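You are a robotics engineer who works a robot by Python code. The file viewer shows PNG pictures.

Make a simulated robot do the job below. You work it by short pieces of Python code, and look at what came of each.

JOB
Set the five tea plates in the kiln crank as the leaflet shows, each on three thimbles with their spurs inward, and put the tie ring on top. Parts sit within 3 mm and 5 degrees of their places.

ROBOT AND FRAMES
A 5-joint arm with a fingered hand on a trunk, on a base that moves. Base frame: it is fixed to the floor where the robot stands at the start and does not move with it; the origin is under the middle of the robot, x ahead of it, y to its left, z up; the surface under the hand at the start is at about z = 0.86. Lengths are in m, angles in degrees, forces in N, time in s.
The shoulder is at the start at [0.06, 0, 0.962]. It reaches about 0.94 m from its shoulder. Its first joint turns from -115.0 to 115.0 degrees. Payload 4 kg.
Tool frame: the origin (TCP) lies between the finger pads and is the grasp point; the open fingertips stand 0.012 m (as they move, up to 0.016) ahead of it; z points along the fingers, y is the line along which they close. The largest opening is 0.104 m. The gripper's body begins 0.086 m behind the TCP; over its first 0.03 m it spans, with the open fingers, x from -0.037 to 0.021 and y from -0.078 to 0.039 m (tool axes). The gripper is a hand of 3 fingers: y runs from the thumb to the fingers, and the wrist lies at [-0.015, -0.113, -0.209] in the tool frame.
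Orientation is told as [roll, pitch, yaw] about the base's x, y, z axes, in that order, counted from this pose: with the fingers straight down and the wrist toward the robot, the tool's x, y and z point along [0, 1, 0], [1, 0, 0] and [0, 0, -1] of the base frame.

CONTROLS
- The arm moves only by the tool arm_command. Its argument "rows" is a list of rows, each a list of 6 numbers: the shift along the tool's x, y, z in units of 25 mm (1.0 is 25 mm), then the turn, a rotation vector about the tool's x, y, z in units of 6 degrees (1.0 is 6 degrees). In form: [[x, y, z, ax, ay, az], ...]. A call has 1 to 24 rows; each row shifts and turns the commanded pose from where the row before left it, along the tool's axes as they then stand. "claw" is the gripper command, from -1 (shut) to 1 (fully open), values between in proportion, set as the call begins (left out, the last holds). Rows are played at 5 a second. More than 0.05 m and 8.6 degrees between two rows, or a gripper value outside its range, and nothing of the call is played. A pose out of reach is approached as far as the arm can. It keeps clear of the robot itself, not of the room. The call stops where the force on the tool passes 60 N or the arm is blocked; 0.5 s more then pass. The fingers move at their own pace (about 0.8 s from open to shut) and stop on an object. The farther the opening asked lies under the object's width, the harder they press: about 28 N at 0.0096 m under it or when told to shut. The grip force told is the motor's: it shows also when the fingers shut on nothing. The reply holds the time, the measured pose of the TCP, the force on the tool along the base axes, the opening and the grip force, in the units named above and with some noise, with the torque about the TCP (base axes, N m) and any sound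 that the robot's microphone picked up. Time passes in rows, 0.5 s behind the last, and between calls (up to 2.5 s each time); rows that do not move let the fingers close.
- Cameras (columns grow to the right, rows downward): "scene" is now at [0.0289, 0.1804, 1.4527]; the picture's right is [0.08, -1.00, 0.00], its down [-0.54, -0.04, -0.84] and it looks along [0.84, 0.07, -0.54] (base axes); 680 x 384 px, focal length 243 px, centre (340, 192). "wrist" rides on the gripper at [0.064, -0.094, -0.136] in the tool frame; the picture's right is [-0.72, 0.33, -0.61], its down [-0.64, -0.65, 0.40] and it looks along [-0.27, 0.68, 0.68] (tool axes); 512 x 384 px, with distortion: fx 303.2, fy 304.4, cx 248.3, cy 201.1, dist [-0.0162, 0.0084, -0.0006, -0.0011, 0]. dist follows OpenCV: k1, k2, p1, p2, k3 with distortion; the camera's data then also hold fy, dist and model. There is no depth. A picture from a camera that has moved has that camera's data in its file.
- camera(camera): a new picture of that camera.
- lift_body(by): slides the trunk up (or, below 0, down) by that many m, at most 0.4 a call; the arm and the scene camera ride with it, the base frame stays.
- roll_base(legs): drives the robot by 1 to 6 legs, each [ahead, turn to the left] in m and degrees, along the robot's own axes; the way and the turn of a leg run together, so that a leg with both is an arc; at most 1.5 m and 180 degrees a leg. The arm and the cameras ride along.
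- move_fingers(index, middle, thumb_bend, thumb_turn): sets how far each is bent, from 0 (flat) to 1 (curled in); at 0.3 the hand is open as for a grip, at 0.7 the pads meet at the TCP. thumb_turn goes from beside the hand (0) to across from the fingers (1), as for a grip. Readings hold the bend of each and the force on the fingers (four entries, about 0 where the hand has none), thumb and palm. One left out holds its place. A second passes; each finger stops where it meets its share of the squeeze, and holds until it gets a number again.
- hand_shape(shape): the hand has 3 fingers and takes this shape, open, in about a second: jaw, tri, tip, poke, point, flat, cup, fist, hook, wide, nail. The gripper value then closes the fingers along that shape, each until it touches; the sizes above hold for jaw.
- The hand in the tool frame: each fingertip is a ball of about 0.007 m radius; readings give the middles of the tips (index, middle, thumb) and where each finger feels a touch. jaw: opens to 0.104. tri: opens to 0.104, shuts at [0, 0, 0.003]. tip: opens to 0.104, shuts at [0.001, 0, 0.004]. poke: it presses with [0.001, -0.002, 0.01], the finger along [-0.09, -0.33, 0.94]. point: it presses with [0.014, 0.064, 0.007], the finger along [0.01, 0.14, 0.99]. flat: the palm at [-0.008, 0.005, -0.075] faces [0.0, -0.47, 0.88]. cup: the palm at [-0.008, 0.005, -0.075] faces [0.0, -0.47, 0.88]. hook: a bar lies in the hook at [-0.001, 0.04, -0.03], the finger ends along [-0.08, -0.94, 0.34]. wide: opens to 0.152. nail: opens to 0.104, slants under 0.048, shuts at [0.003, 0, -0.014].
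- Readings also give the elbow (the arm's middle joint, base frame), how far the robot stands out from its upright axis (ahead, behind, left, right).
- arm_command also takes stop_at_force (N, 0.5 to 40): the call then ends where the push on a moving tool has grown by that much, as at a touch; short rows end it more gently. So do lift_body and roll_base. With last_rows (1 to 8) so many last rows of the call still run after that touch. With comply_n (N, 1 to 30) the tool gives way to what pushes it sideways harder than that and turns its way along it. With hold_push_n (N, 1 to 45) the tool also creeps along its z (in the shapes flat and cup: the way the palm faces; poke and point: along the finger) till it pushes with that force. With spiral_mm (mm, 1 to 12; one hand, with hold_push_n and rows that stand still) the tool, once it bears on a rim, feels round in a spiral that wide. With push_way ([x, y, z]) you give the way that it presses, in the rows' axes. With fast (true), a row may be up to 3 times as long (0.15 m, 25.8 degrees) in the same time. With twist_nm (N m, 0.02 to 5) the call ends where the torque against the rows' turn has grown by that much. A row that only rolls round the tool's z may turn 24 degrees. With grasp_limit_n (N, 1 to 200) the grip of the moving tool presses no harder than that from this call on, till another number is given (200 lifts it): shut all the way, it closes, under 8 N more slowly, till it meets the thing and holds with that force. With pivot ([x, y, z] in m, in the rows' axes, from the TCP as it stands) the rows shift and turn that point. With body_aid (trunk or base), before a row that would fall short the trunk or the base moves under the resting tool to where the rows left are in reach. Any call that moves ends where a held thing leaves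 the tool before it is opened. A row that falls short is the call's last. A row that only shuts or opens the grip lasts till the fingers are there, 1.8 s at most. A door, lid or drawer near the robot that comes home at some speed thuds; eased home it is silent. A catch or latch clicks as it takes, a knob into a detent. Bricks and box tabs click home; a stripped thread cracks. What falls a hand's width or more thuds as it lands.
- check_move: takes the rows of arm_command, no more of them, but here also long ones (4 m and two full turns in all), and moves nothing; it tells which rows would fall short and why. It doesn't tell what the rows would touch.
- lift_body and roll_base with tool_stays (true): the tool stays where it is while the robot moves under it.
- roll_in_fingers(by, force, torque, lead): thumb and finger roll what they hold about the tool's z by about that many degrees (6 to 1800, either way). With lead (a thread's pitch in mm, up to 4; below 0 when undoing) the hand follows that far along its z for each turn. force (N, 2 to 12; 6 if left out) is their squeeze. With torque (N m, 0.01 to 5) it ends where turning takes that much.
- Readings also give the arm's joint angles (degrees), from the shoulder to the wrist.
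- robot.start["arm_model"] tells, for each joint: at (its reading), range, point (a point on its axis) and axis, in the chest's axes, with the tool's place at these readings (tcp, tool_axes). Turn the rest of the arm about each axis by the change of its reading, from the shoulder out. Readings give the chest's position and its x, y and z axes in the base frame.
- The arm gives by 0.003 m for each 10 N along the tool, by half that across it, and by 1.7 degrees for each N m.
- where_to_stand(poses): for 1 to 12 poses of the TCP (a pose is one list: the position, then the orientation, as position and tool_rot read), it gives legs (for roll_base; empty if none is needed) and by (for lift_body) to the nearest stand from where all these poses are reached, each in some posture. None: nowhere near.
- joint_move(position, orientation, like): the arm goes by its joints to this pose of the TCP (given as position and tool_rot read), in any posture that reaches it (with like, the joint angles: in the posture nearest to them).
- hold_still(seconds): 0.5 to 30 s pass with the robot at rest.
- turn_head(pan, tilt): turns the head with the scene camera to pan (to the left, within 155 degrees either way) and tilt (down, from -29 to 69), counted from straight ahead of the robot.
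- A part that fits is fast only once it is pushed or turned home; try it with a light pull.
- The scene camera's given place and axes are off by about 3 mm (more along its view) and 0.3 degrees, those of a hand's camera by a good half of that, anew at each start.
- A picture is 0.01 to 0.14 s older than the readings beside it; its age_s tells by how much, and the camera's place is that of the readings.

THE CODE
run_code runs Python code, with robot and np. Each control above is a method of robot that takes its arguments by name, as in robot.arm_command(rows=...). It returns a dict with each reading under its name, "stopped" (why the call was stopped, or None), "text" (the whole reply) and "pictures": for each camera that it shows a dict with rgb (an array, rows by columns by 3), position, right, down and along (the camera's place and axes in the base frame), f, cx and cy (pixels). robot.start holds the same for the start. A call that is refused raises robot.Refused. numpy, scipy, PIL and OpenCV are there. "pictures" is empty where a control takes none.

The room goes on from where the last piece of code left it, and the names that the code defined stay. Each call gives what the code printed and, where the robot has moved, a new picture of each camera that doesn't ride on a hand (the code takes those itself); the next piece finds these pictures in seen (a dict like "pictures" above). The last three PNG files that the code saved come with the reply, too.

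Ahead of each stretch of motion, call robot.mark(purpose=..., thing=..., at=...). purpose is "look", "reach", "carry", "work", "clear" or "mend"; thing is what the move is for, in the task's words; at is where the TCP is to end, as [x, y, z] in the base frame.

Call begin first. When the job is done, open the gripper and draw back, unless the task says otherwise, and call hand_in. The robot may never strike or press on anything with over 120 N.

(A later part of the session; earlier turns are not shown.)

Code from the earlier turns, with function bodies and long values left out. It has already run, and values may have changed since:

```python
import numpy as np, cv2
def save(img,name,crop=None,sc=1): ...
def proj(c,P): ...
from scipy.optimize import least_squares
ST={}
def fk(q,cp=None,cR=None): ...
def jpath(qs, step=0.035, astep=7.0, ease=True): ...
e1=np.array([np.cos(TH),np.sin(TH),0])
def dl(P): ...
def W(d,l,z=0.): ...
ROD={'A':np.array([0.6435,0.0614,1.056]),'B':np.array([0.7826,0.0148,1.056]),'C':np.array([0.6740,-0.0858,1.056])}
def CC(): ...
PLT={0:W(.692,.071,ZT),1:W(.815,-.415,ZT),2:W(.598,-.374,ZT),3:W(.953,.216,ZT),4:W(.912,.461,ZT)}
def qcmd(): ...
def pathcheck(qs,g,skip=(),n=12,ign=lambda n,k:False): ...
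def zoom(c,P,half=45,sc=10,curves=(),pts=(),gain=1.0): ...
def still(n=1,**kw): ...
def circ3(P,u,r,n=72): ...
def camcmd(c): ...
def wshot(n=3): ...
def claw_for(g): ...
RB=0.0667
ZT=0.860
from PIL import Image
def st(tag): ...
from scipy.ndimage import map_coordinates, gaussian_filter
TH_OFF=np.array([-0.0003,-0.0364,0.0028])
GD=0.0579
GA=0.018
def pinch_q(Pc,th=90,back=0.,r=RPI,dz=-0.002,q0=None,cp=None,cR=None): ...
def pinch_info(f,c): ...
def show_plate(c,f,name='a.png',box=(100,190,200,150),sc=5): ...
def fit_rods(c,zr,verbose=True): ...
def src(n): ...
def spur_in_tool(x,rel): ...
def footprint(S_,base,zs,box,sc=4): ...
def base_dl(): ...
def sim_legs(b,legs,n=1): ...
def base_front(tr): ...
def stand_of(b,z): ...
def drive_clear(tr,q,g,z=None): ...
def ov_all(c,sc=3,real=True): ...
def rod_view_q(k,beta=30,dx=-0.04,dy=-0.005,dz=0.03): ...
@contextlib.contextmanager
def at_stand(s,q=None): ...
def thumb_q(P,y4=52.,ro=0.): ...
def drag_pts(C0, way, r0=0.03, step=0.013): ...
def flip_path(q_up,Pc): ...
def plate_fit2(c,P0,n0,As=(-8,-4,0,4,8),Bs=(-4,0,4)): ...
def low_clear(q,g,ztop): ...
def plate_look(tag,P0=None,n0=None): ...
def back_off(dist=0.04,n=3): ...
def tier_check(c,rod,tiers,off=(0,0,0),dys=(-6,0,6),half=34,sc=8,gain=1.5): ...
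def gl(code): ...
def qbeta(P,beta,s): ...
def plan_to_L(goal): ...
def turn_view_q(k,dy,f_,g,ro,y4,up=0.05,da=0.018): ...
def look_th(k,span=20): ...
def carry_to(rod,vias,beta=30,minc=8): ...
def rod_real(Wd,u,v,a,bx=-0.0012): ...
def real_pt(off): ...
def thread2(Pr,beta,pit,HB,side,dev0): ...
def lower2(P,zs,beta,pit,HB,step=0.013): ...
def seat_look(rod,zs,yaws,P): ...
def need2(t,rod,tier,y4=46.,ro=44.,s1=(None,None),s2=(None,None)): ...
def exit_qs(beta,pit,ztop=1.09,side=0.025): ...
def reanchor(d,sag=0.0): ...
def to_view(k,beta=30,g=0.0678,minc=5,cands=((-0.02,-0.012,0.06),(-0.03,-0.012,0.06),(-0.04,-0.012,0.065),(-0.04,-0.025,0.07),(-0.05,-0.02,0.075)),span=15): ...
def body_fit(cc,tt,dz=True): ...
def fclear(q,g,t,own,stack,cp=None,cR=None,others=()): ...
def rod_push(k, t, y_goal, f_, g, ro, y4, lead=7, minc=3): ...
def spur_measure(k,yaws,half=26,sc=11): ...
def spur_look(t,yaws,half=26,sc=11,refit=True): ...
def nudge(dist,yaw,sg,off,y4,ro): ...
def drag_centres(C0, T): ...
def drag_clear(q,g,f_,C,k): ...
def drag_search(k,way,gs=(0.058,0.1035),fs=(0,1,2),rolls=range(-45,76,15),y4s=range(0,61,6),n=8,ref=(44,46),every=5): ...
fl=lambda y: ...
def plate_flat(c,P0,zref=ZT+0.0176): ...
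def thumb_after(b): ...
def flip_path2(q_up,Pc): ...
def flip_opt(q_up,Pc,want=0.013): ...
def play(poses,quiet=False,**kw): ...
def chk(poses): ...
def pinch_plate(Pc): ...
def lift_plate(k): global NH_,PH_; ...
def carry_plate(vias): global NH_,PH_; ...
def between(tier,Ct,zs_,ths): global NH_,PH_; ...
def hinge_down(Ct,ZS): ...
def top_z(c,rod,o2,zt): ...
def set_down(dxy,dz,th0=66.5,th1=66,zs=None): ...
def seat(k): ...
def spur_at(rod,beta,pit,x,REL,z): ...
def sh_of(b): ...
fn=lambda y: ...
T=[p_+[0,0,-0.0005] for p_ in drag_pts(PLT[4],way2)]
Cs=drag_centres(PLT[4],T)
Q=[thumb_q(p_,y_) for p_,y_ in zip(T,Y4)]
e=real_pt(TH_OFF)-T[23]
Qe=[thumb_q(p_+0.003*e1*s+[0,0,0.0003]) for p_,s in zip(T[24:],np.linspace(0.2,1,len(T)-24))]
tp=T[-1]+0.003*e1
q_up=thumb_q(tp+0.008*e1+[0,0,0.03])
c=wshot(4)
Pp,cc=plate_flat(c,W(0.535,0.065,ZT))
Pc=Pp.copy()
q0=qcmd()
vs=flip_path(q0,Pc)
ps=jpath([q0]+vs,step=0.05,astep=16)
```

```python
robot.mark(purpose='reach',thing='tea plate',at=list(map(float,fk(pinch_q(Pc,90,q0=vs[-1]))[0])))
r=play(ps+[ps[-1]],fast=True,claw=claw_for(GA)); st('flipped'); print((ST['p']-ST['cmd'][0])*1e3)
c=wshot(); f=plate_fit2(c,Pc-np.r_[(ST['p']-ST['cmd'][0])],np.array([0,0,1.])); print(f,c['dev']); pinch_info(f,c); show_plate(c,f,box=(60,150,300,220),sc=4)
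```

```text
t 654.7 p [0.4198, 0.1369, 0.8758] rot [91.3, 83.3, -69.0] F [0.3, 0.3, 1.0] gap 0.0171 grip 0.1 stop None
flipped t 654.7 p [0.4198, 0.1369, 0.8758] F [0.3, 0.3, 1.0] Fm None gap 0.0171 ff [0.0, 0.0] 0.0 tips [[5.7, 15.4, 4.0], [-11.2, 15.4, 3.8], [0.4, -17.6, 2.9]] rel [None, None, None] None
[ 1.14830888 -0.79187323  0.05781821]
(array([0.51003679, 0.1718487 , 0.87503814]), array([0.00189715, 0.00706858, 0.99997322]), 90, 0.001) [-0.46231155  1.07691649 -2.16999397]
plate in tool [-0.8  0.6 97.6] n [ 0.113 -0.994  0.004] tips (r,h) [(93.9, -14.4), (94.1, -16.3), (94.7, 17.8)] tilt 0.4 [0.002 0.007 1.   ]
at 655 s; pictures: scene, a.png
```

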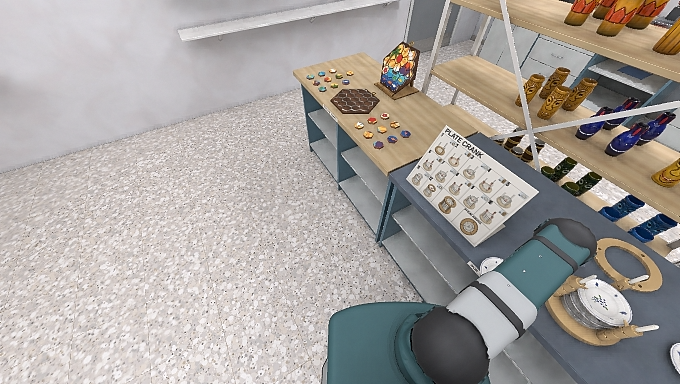

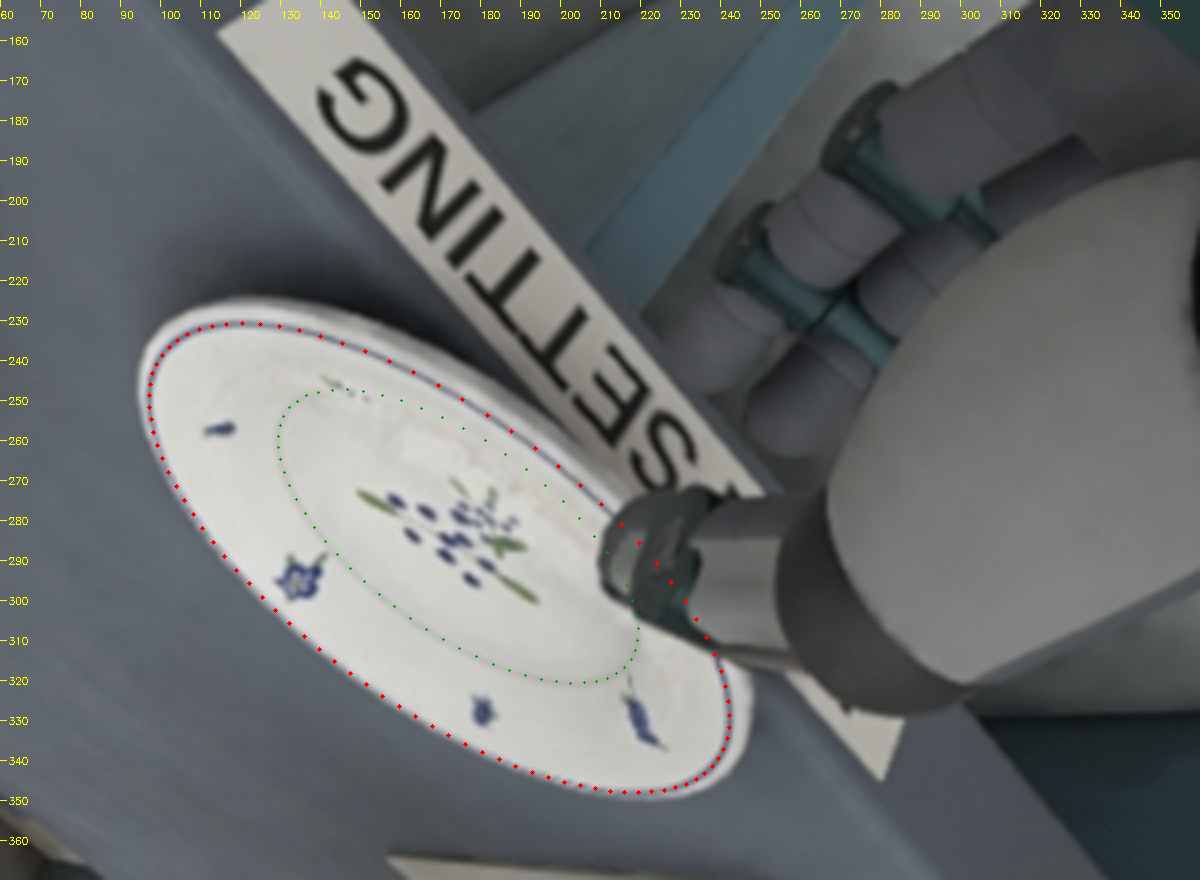

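```python
pinch_plate(f[0]); lift_plate(4)
```

```text
plate in tool [-0.9 -1.9 63.8] n [ 0.111 -0.994  0.007] tips (r,h) [(60.3, -16.9), (60.5, -18.8), (61.0, 15.3)] tilt 0.6 [0.004 0.009 1.   ]
t 656.7 p [0.452, 0.1495, 0.8739] rot [91.4, 83.6, -68.5] F [0.1, 0.0, -0.2] gap 0.0 grip 27.9 stop None
t 657.1 p [0.4518, 0.1494, 0.8738] rot [90.9, 83.4, -69.1] F [0.7, 0.2, -1.3] gap 0.0 grip 27.9 stop None
pinched t 657.1 p [0.4518, 0.1494, 0.8738] F [0.7, 0.2, -1.3] Fm [0.41, -0.28, -0.08] gap 0.0 ff [19.3, 7.1] 25.8 tips [[5.6, 5.3, 4.6], [-11.8, 4.1, 2.5], [-0.4, -7.1, 3.5]] rel [[1.7, -5.1, 0.3], [0.2, -4.5, 0.9], [0.5, 4.1, -0.8]] None
lifted t 658.2 p [0.4505, 0.1477, 0.9081] F [-0.2, 0.4, -1.6] Fm None gap 0.0 ff [19.1, 9.3] 26.9 tips [[6.7, 5.0, 4.8], [-11.8, 4.1, 2.5], [0.1, -9.3, 2.7]] rel [[-0.7, -5.2, 0.7], [-0.6, -3.9, 1.8], [0.3, 4.9, 0.0]] None
(array([0.50893044, 0.17400829, 0.91249099]), array([-0.04562014,  0.10580129,  0.99334027]), 75, 0.003)
plate in tool [-4.1  3.5 63.7] n [ 0.013 -0.993  0.115] tips (r,h) [(59.3, -8.1), (61.2, -7.7), (62.2, 5.8)] tilt 6.6 [-0.046  0.106  0.993]
at 658 s; pictures: scene, a.png
```

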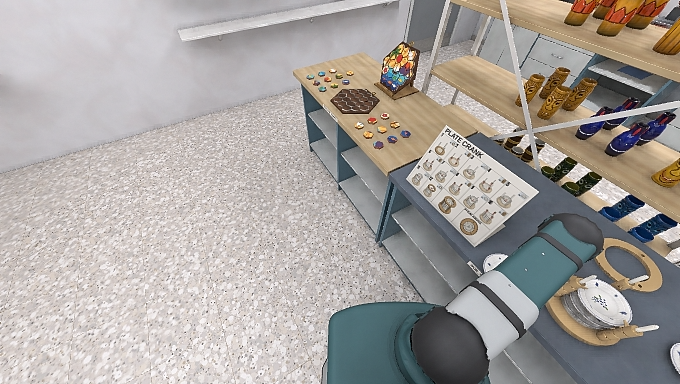

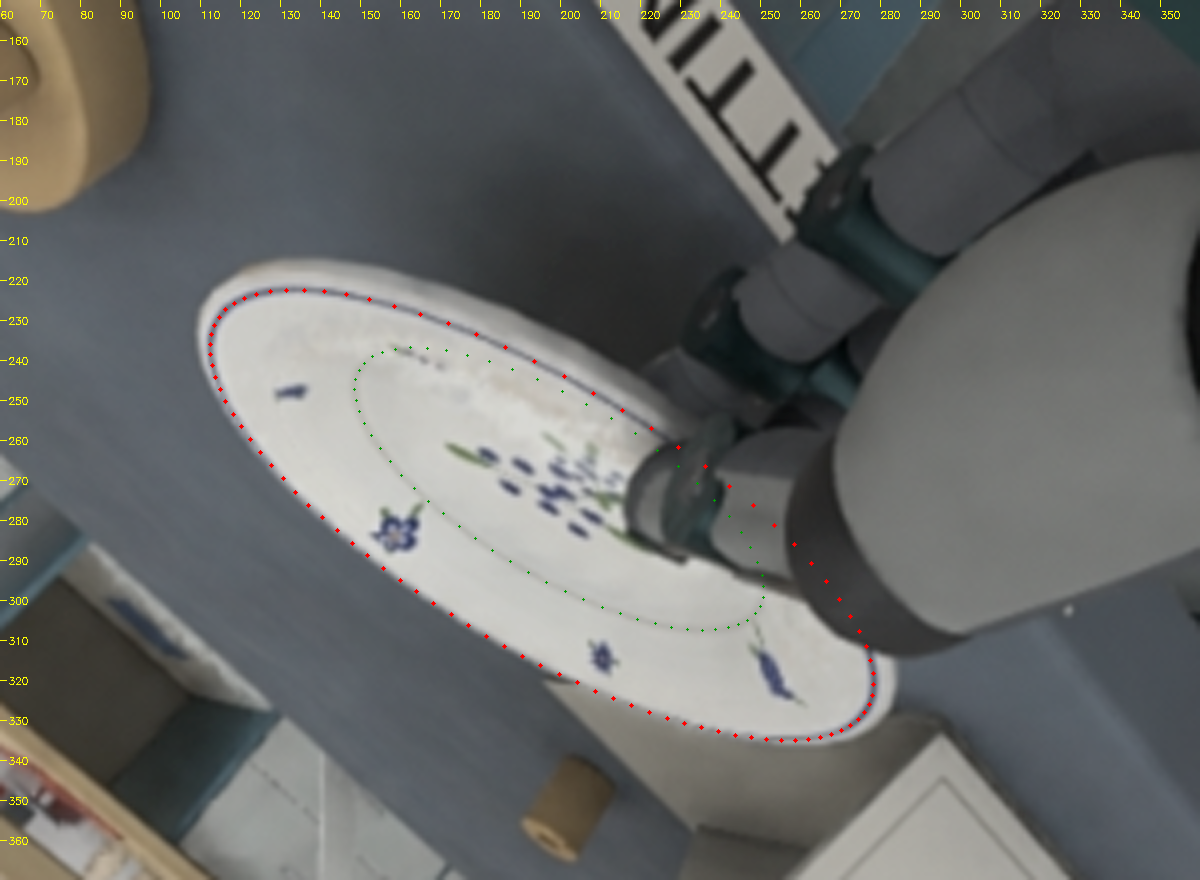

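```python
c,f=carry_plate([(W(0.565,0.058,0.99),98),(W(0.615,0.033,1.088),98),(W(0.657,-0.07,1.108),98)])
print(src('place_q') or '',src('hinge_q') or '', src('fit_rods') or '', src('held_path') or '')
```

```text
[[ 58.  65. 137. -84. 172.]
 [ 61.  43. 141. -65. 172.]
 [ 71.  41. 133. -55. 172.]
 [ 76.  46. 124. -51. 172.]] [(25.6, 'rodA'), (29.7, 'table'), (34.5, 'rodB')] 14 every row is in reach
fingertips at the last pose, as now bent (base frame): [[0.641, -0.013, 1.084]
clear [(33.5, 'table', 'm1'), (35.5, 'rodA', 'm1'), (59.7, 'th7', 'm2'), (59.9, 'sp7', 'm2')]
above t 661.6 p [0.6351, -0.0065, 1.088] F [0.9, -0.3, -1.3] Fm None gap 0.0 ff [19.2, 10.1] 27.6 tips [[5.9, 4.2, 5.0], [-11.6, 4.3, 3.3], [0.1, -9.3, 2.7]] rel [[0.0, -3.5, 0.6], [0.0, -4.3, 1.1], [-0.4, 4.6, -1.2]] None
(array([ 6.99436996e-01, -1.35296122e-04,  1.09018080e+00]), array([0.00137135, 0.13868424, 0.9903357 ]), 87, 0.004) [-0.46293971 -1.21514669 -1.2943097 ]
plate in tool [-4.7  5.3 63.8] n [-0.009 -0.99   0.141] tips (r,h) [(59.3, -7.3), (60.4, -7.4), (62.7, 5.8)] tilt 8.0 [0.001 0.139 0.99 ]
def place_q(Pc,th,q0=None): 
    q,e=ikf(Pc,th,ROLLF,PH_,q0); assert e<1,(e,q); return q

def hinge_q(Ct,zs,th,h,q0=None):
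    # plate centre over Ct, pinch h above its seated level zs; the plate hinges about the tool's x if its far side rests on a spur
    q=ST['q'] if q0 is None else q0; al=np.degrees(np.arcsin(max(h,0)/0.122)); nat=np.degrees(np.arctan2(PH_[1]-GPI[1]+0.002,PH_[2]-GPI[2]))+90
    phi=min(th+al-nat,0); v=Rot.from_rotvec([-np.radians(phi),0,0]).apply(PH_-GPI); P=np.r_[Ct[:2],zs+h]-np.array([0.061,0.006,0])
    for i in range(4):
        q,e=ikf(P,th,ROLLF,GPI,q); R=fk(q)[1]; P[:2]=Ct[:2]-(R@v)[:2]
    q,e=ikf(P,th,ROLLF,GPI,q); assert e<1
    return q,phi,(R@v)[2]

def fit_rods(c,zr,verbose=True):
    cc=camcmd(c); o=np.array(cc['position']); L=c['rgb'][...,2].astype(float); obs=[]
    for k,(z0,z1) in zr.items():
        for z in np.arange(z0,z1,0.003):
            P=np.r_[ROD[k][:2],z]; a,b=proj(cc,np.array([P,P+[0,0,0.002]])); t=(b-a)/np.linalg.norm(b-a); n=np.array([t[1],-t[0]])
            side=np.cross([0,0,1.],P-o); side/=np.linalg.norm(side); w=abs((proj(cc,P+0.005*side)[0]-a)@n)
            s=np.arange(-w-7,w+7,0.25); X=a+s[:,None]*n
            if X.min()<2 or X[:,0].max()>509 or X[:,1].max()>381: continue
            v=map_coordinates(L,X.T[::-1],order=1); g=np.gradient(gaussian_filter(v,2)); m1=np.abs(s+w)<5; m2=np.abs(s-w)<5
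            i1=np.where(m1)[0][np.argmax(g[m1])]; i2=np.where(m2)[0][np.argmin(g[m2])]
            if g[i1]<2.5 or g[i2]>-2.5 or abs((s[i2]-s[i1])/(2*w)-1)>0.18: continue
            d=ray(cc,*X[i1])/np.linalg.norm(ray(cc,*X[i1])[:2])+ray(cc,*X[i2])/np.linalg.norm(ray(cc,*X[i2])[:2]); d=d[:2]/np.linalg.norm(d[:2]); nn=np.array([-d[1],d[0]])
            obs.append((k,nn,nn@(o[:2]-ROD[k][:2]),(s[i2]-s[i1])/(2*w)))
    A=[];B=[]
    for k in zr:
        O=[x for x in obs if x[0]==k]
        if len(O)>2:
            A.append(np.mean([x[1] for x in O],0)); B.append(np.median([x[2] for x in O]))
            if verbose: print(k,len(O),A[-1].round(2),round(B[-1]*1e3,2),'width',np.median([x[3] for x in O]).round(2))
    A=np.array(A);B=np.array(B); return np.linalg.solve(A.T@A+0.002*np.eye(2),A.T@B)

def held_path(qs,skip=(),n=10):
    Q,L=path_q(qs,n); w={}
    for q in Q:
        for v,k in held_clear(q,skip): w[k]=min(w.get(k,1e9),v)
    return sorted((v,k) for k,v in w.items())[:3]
at 662 s; pictures: scene, w.png
```

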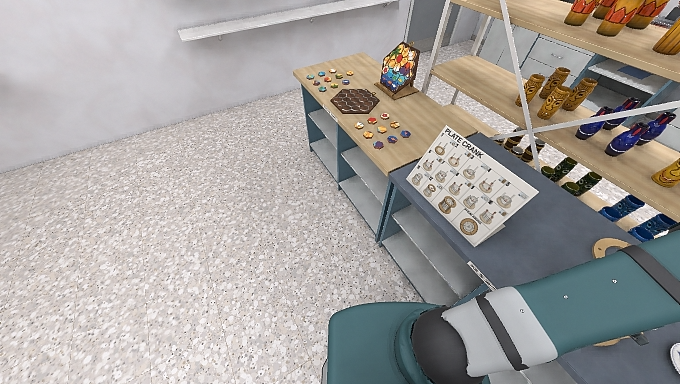

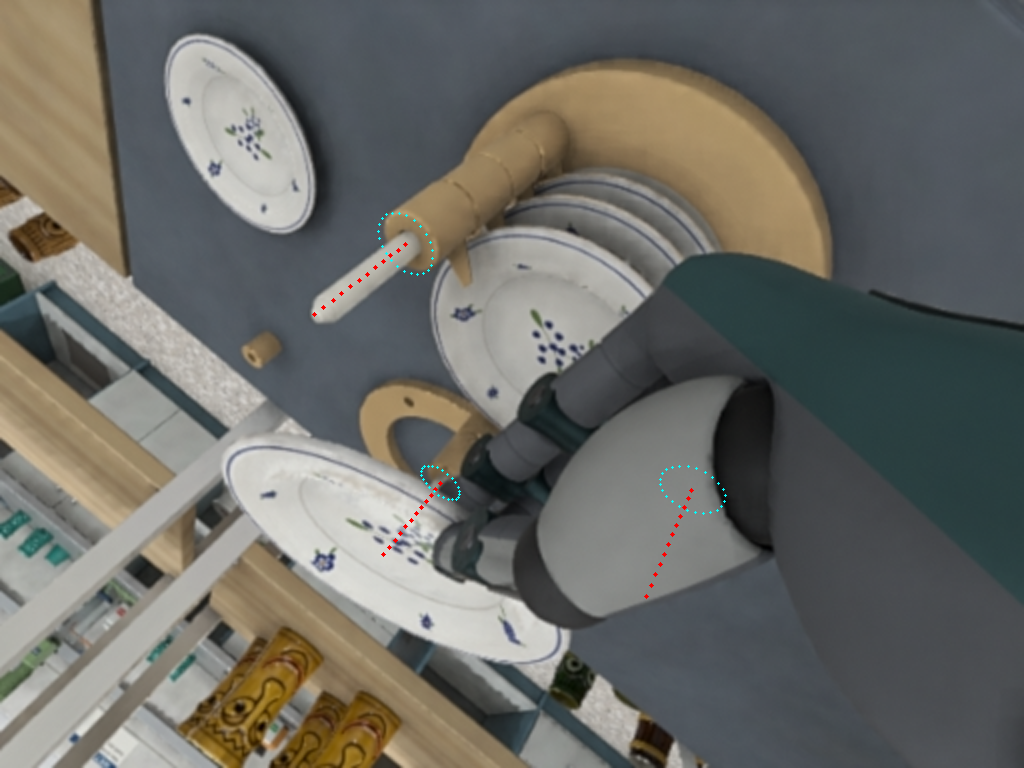

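```python
ZS=0.9925
c,f,o_=between(4,CC(),(1.07,1.05,ZS+0.041),(97,95,91))
print('plate - crank',((f[0][:2]-CC()[:2]-o_)*1e3).round(1),f[0])
```

```text
[(10.0, 'rodB'), (10.5, 'rodA'), (12.3, 'rodC')]
clear [(31.6, 'pl3', 'm2'), (41.9, 'sp7', 'm2'), (42.4, 'th7', 'm1'), (47.7, 'rodA', 'm0')]
between t 663.0 p [0.6357, -0.0064, 1.038] F [0.1, -0.7, -1.5] Fm None gap 0.0 ff [19.6, 9.9] 27.9 tips [[5.9, 4.2, 5.0], [-11.5, 4.5, 2.5], [0.1, -9.3, 2.7]] rel [[0.3, -4.1, 0.0], [-0.5, -4.1, 1.2], [-0.4, 5.5, -0.9]] None
(array([ 6.99060830e-01, -3.46899718e-04,  1.03352032e+00]), array([0.12161029, 0.12614493, 0.98452953]), 78, 0.006) [-0.2542761  -0.35679    -2.38506817]
plate in tool [-4.8  5.3 63.8] n [-0.005 -0.99   0.141] tips (r,h) [(59.3, -7.2), (61.2, -7.8), (62.7, 5.8)] tilt 10.1 [0.122 0.126 0.985]
C 13 [0.12 0.99] 1.11 width 1.02
B 5 [-0.27  0.96] 1.92 width 1.02
A 9 [-0.67  0.75] 2.49 width 1.01
[-2.17292385  1.39373838]
plate - crank [ 2.2 -1.3] [ 6.99060830e-01 -3.46899718e-04  1.03352032e+00]
at 663 s; pictures: scene, w.png
```

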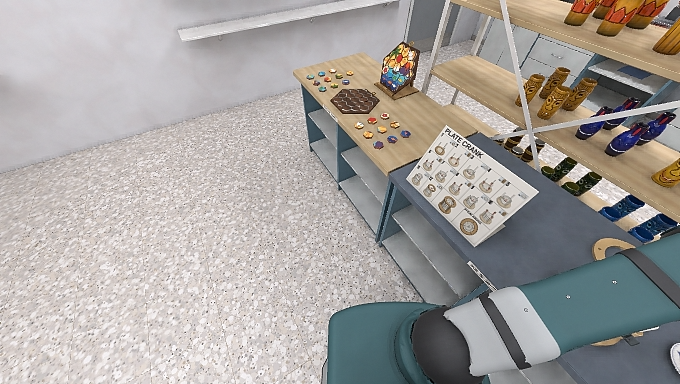

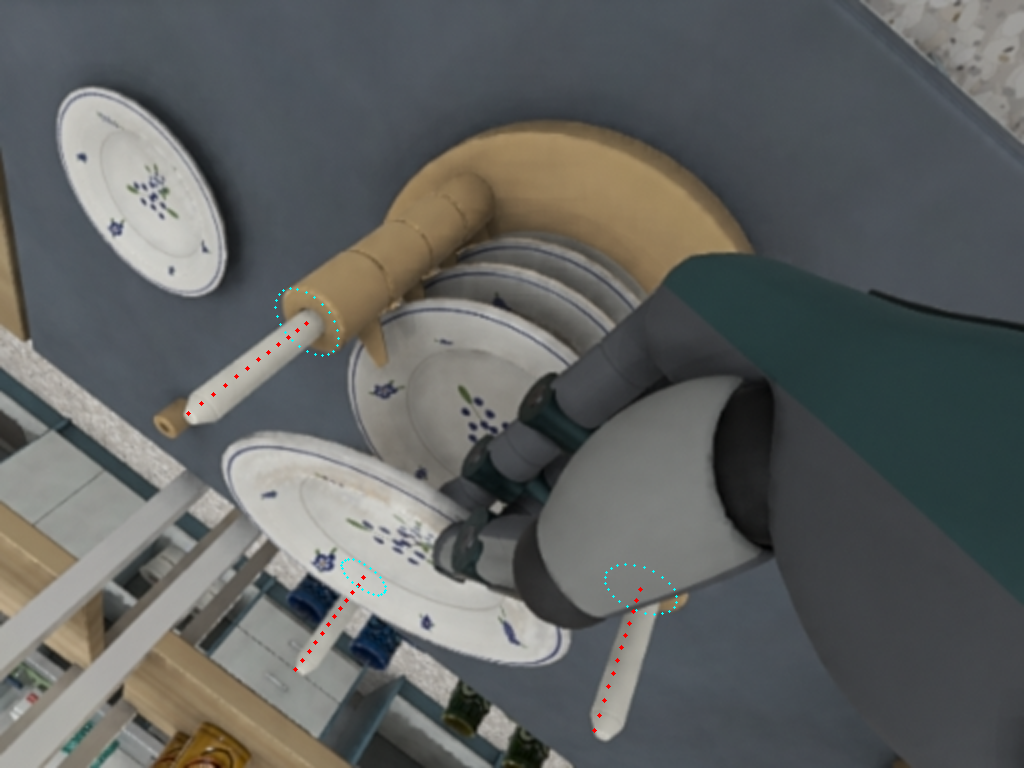

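```python
Ct=CC()[:2]+o_+[-0.0004,0.0012]
c,f,o2=hinge_down(Ct,ZS)
```

```text
hinge t 665.8 p [0.6336, -0.0075, 0.9973] F [-0.3, -0.2, -0.1] Fm None gap 0.0 ff [8.8, 3.0] 11.7 tips [[6.6, 5.6, 5.2], [-10.3, 7.4, 4.5], [-0.8, -8.6, 2.2]] rel [[-0.1, -3.7, -3.1], [-0.3, -5.9, -1.0], [-0.2, 5.9, 1.8]] None
hinge centre-crank [-1.9  0.1] rods [0.3 2.3] z 0.9972 (116, 0.003) dev [-0.6 -1.2 -1.7]
plate in tool [ -4.5 -23.9  60.1] n [-0.045 -0.938 -0.343] tips (r,h) [(62.7, -9.4), (63.3, -10.1), (59.8, 5.3)] tilt 7.5 [0.044 0.122 0.992]
at 666 s; pictures: scene, a.png
```

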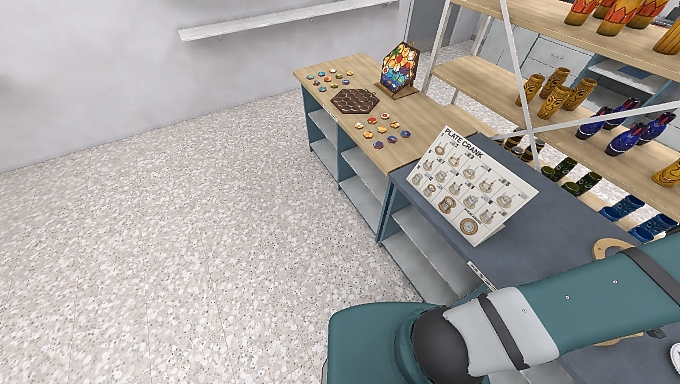

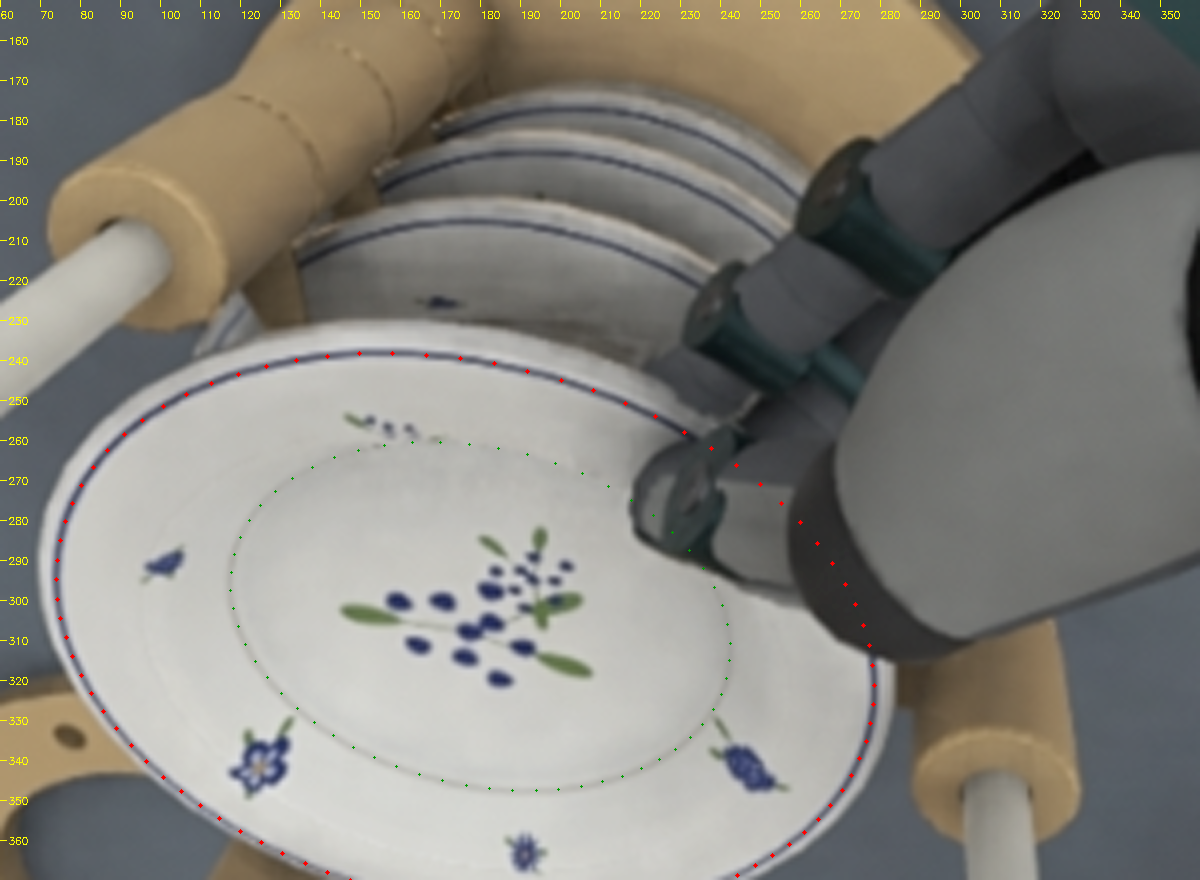

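```python
c,f,o2=set_down(np.array([0.0003,-0.0005]),-0.0052); show_plate(c,f,box=(60,150,300,220),sc=4); print((f[0][:2]-CC()[:2])*1e3)
```

```text
down t 666.7 p [0.6337, -0.0083, 0.9931] F [-1.0, 0.1, -0.3] Fm None gap 0.0 ff [6.4, 2.2] 8.1 tips [[5.9, 5.6, 5.3], [-11.1, 6.6, 4.1], [0.5, -8.2, 2.5]] rel [[1.0, -2.7, -4.4], [0.7, -5.7, -1.8], [-0.3, 5.3, 1.0]] None
down centre-crank [-1.7 -0.7] rods [0.3 2.3] z 0.9944 (114, 0.002) dev [ 0.9 -1.1 -1.9]
plate in tool [ -4.1 -27.1  58.6] n [ 0.04  -0.921 -0.388] tips (r,h) [(62.7, -9.0), (63.6, -10.1), (59.2, 4.6)] tilt 2.1 [0.018 0.033 0.999]
[-1.42186085  1.60437472]
at 667 s; pictures: scene, a.png
```

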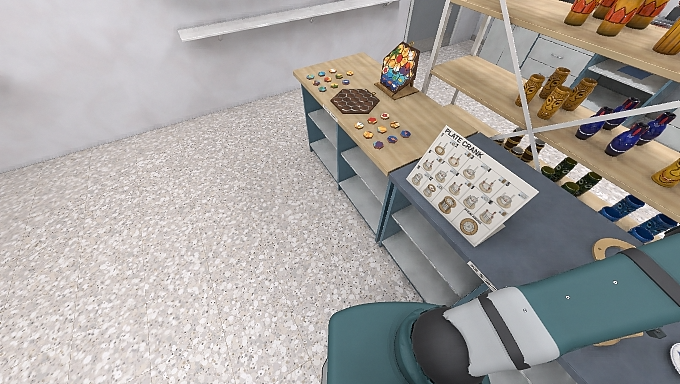

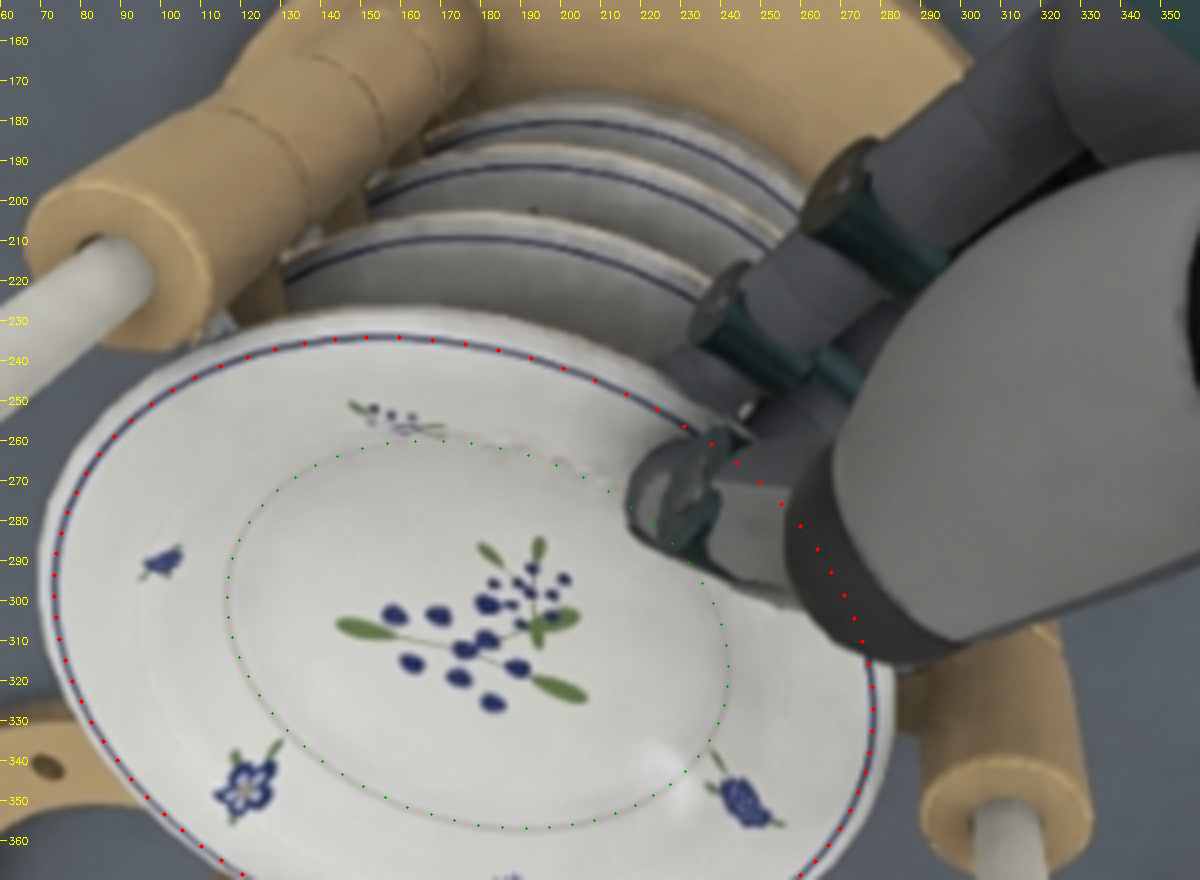

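```python
o3=fit_rods(c,{'C':(1.008,1.045),'A':(1.006,1.03)}); print(o3*1e3,(f[0][:2]-CC()[:2]-o3)*1e3)
cam=camcmd(c); cur=[circ3(np.r_[ROD[k_][:2]+o3,1.0032+0.002],np.array([0,0,1.]),0.013,40) for k_ in 'AC']
cur+=[circ3(np.r_[CC()[:2]+o3,z_+0.0012],np.array([0,0,1.]),RB,120) for z_ in (0.9040,0.9340,0.9640)]
Image.fromarray(zoom(cam|{'rgb':c['rgb']},np.r_[CC()[:2]+[-0.03,-0.01],0.995][None],140,4,curves=cur)).save('a.png')
```

```text
C 8 [0.13 0.99] 2.26 width 1.01
[0.2898133  2.23771764] [-1.71167415 -0.63334293]
at 667 s; pictures: a.png
```

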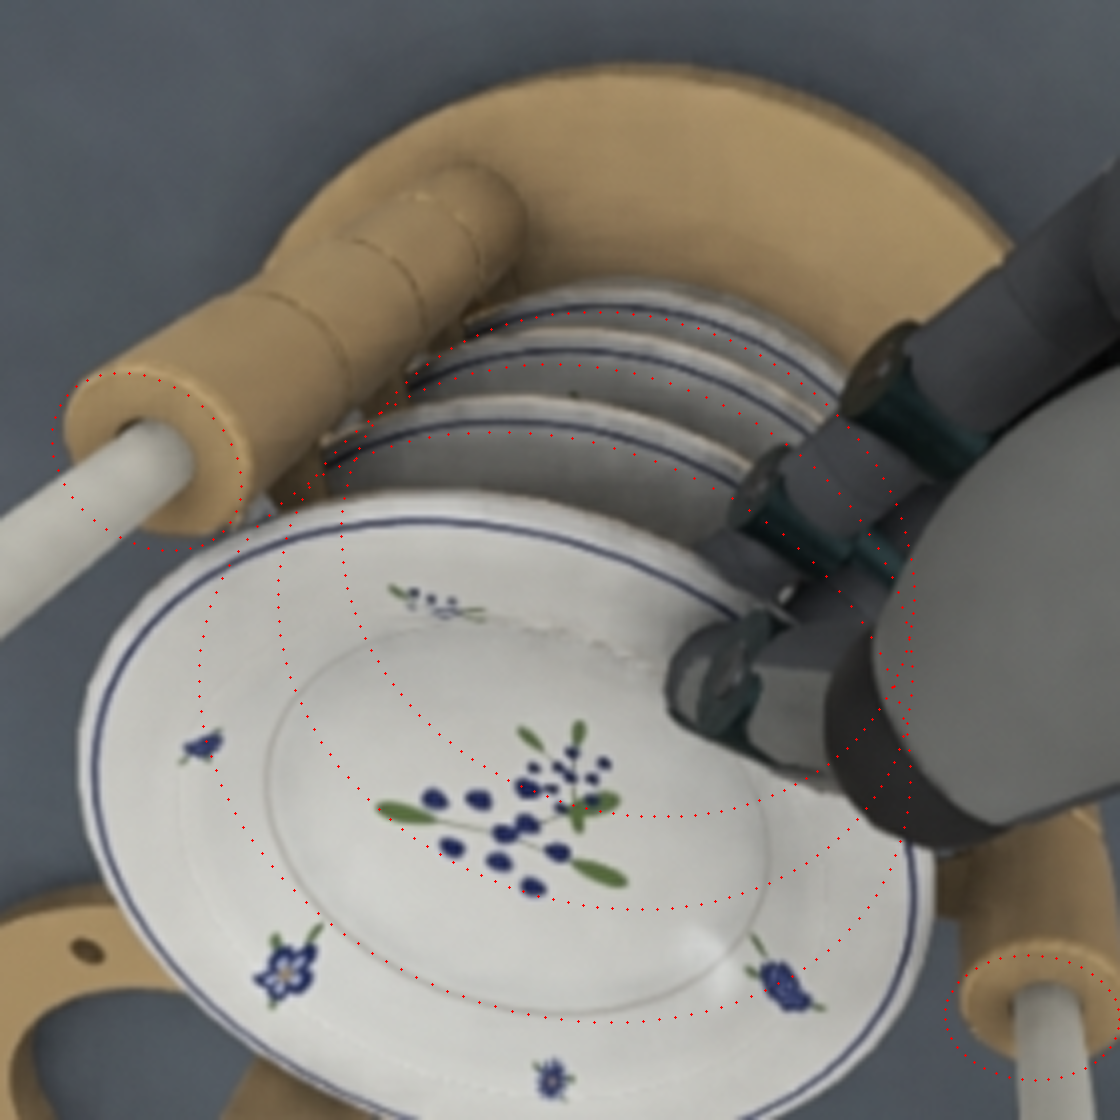

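```python
def tops_fit(c,zt,ks='AC',o0=(-0.0015,0.002,0.0005)):
    cam=camcmd(c); L=c['rgb'].astype(float); Rm=L[...,0]-L[...,2]; o=np.array(o0,float)
    for rng in (4,2):
        obs=[]
        for k_ in ks:
            for a_ in np.radians(np.arange(0,360,6)):
                d_=np.array([np.cos(a_),np.sin(a_),0]); Pq=np.r_[ROD[k_][:2],zt]+o
                # silhouette part of the top circle only (far side)
                if d_@(Pq-cam['position'])<0.01: continue
                p0=proj(cam,Pq+0.0128*d_)[0]; t_=proj(cam,Pq+0.0128*d_+0.0005*np.cross([0,0,1.],d_))[0]-p0; n_=np.array([t_[1],-t_[0]]); n_/=np.linalg.norm(n_)
                if n_@(p0-proj(cam,Pq)[0])<0: n_=-n_
                s=np.arange(-rng-2,rng+2,0.25); X=p0+s[:,None]*n_
                if X.min()<1 or X[:,0].max()>510 or X[:,1].max()>382: continue
                v=map_coordinates(Rm,X.T[::-1],order=1); g=-np.gradient(gaussian_filter(v,2)); i=np.argmax(g)
                if g[i]>2.5 and v[0]>35 and abs(s[i])<rng: obs.append((k_,d_,n_,X[i]))
        fn=lambda o:np.array([(proj(cam,np.r_[ROD[k_][:2],zt]+o+0.0128*d_)[0]-X_)@n_ for k_,d_,n_,X_ in obs])
        sol=least_squares(fn,o,loss='cauchy',f_scale=0.4,x_scale=1e-3); o=sol.x
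    print({k_:sum(1 for x_ in obs if x_[0]==k_) for k_ in ks},np.median(np.abs(sol.fun)).round(2),(o*1e3).round(1)); return o
o4=tops_fit(c,1.0035); print((f[0][:2]-CC()[:2]-o4[:2])*1e3)
cur=[circ3(np.r_[ROD[k_][:2],1.0035]+o4,np.array([0,0,1.]),0.0128,40) for k_ in 'AC']+[circ3(np.r_[CC()[:2]+o4[:2],z_+o4[2]+0.0012],np.array([0,0,1.]),RB,120) for z_ in (0.9025,0.9325,0.9625)]
Image.fromarray(zoom(cam|{'rgb':c['rgb']},np.r_[CC()[:2]+[-0.03,-0.01],0.995][None],140,4,curves=cur)).save('a.png')
```

```text
{'A': 19, 'C': 18} 0.27 [-2.2  2.1  1.1]
[ 0.82465636 -0.45226802]
at 667 s; pictures: a.png
```

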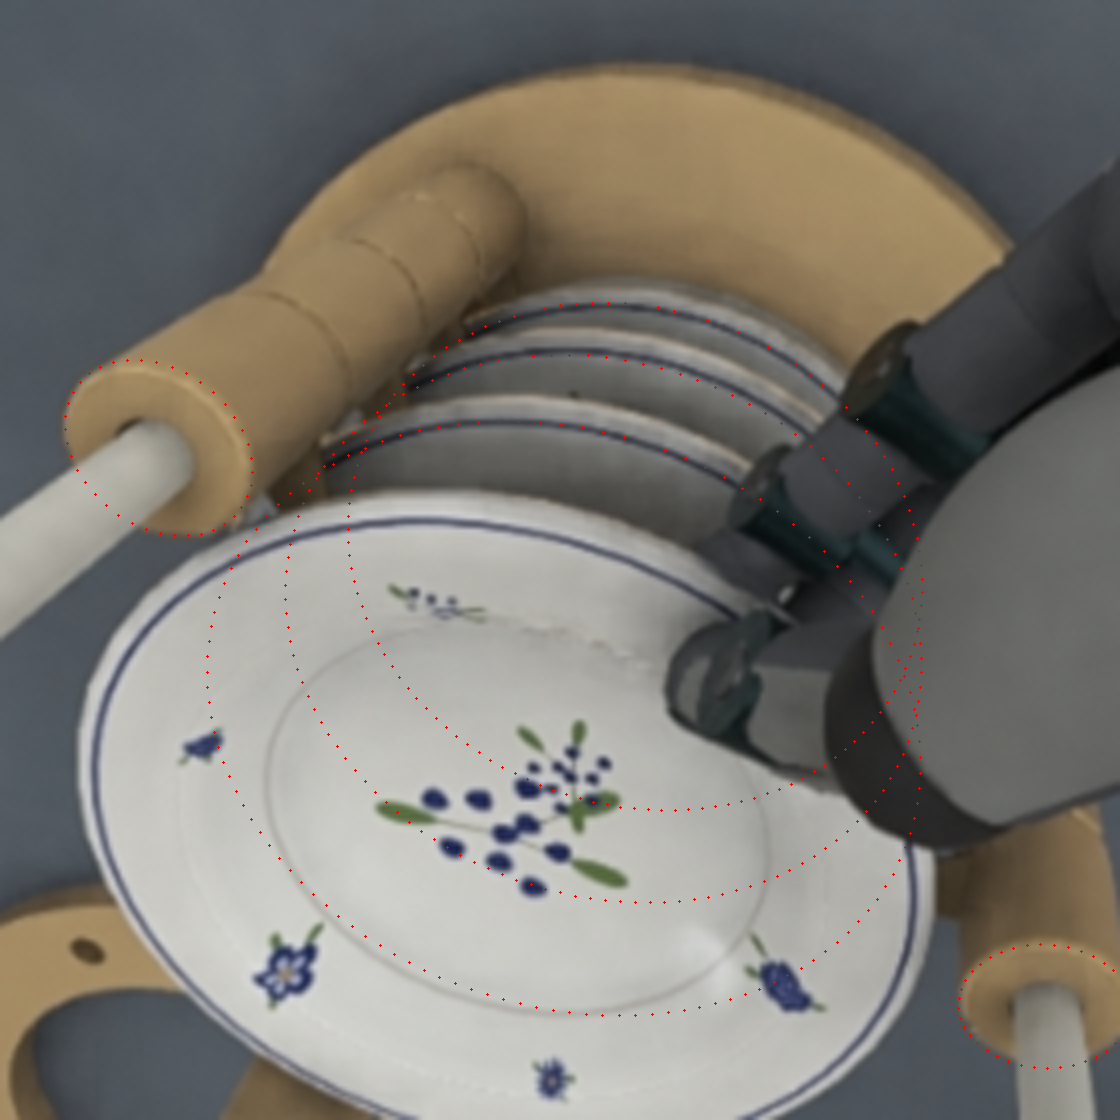

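```python
c,f,o2=set_down(np.array([-0.0004,0.0003]),-0.0018,th0=66,th1=66); o4=tops_fit(c,1.0035); print((f[0][:2]-CC()[:2]-o4[:2])*1e3,f[0][2]-o4[2])
```

```text
down t 667.4 p [0.6332, -0.007, 0.9906] F [0.8, -0.1, -0.3] Fm None gap 0.0 ff [7.2, 1.7] 9.1 tips [[5.9, 5.6, 5.3], [-11.1, 6.6, 4.1], [-1.0, -8.4, 2.4]] rel [[1.0, -4.0, -4.0], [0.8, -5.9, -1.9], [1.8, 4.4, 2.3]] None
down centre-crank [-0.8 -0.3] rods [0.3 1.9] z 0.9934 (114, 0.001) dev [-0.6 -1.6 -1.4]
plate in tool [ -3.6 -28.2  59.4] n [ 0.04  -0.92  -0.391] tips (r,h) [(63.8, -9.6), (64.9, -10.7), (60.3, 4.2)] tilt 2.1 [0.015 0.033 0.999]
{'A': 19, 'C': 18} 0.23 [-1.3  1.5  0.3]
[0.69479125 0.09464878] 0.9931281772222279
at 667 s; pictures: scene
```

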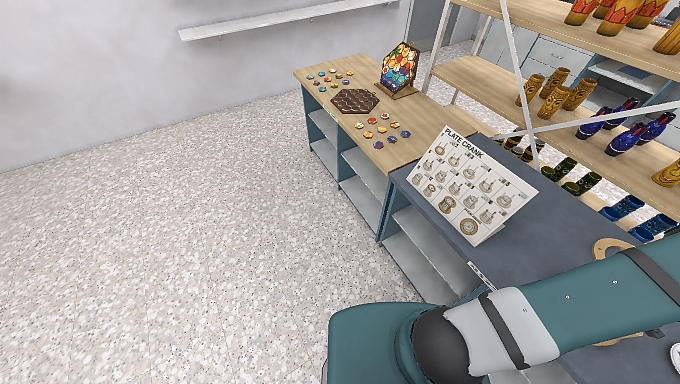

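```python
c,f,o2=set_down(np.array([-0.0002,0.0]),-0.0013,th0=66,th1=66); o4=tops_fit(c,1.0035); print((f[0][:2]-CC()[:2]-o4[:2])*1e3,f[0][2]-o4[2])
```

```text
down t 668.3 p [0.6327, -0.0066, 0.99] F [0.2, 0.1, -0.4] Fm None gap 0.0 ff [7.5, 1.5] 9.2 tips [[5.9, 5.6, 5.3], [-11.1, 6.6, 4.1], [-1.0, -8.4, 2.4]] rel [[0.0, -2.4, -4.6], [1.4, -5.6, -1.7], [0.8, 5.2, 2.1]] None
down centre-crank [-0.9 -0.3] rods [0.2 1.6] z 0.9926 (114, 0.001) dev [-0.4 -1.3 -1.2]
plate in tool [ -3.4 -28.7  59.3] n [ 0.056 -0.917 -0.395] tips (r,h) [(63.9, -9.6), (65.0, -11.0), (60.3, 4.0)] tilt 1.1 [0.01  0.017 1.   ]
{'A': 19, 'C': 18} 0.26 [-1.3  1.1 -0. ]
[0.61209016 0.24077743] 0.9925763733513834
at 668 s; pictures: scene
```

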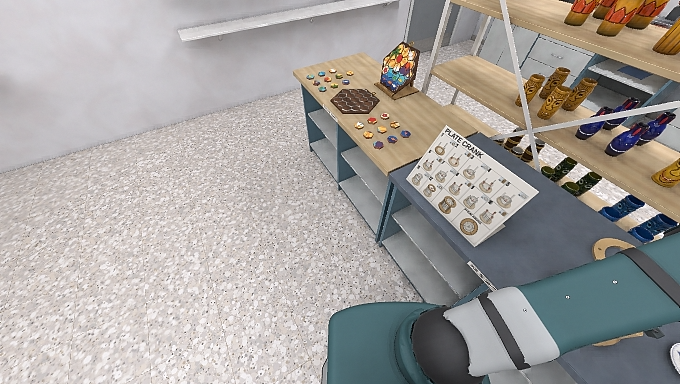

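```python
robot.mark(purpose='clear',thing='tea plate',at=list(map(float,ST['cmd'][0]-[0.04,0,0])))
still(2,claw=claw_for(0.0105)); st('open')
c,f,o2=plate_look('released',np.r_[Ct[:2],ZS],np.array([0,0,1.])); o4=tops_fit(c,1.0035); print((f[0][:2]-CC()[:2]-o4[:2])*1e3,f[0][2]-o4[2]); show_plate(c,f,box=(60,150,300,220),sc=4)
```

```text
t 670.0 p [0.6327, -0.0068, 0.9896] rot [9.9, 65.7, -168.1] F [0.3, -0.7, 0.5] gap 0.0098 grip 0.1 stop None
open t 670.0 p [0.6327, -0.0068, 0.9896] F [0.3, -0.7, 0.5] Fm [-0.07, -0.18, 0.08] gap 0.0098 ff [0.0, 0.0] 0.0 tips [[5.5, 11.7, 4.6], [-10.5, 12.8, 4.2], [0.0, -13.6, 2.8]] rel [None, None, None] None
released centre-crank [-0.7 -0.3] rods [0.3 1.9] z 0.9924 (112, 0.001) dev [-0.  -0.8 -1.3]
plate in tool [ -3.6 -28.7  59.6] n [ 0.068 -0.913 -0.403] tips (r,h) [(67.4, -14.1), (67.7, -16.0), (58.1, 9.4)] tilt 0.3 [0.002 0.005 1.   ]
{'A': 11, 'C': 18} 0.15 [-0.8  1.7  0.1]
[ 0.33589823 -0.11577214] 0.992353245357602
at 670 s; pictures: scene, a.png
```

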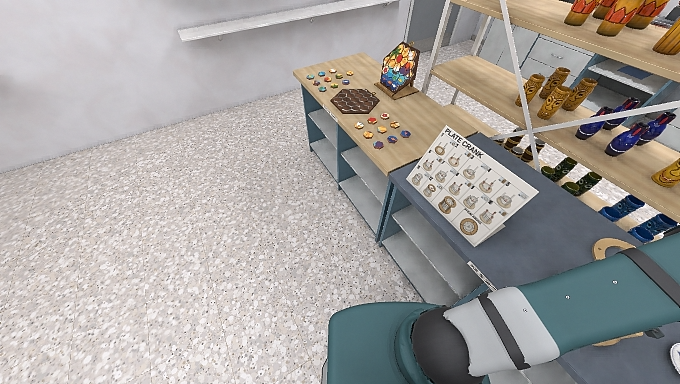

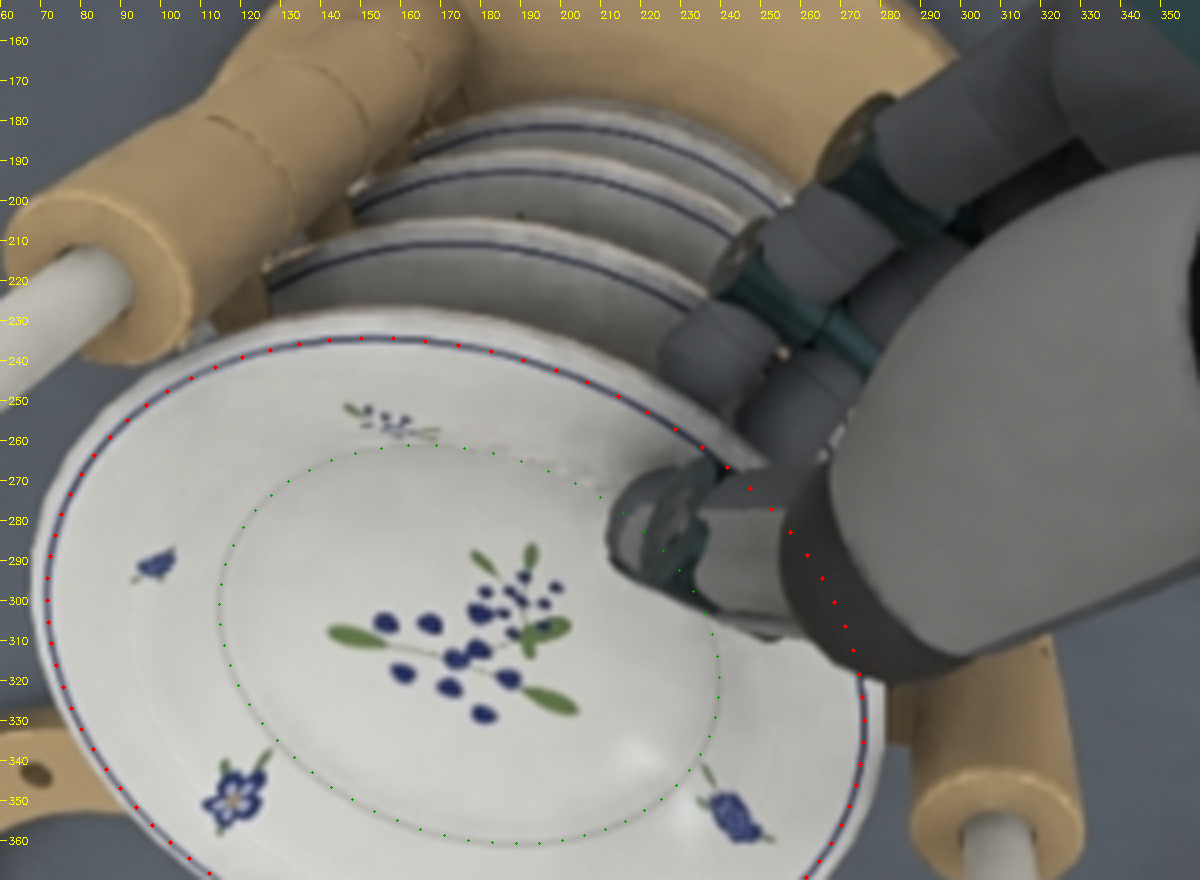

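```python
qs=back_off(); r=play([fk(q) for q in qs]); st('backed')
PLT[4]=np.r_[CC()[:2],0.9750]
c,f,o2=plate_look('after',np.r_[Ct[:2],ZS],np.array([0,0,1.])); o4=tops_fit(c,1.0035); print((f[0][:2]-CC()[:2]-o4[:2])*1e3,f[0][2]-o4[2]); save(c['rgb'],'w.png',sc=2)
```

```text
t 671.1 p [0.5933, -0.009, 0.9944] rot [9.9, 65.8, -168.6] F [-0.5, 0.7, -0.8] gap 0.0098 grip 0.1 stop None
backed t 671.1 p [0.5933, -0.009, 0.9944] F [-0.5, 0.7, -0.8] Fm None gap 0.0098 ff [0.0, 0.0] 0.0 tips [[5.5, 11.7, 4.6], [-10.5, 12.8, 4.2], [0.0, -13.6, 2.8]] rel [None, None, None] None
after centre-crank [-1.3 -0.4] rods [0.1 1.1] z 0.9924 (122, 0.004) dev [ 1.8 -0.8 -1.4]
plate in tool [ -4.  -40.7  97.1] n [ 0.069 -0.914 -0.4  ] tips (r,h) [(106.3, -10.3), (106.7, -12.2), (97.3, 13.2)] tilt 0.3 [0.004 0.004 1.   ]
{'A': 0, 'C': 19} 0.04 [-1.8  0.9  0.1]
[ 0.58523271 -0.15217085] 0.9922883813075868
at 671 s; pictures: scene, w.png
```

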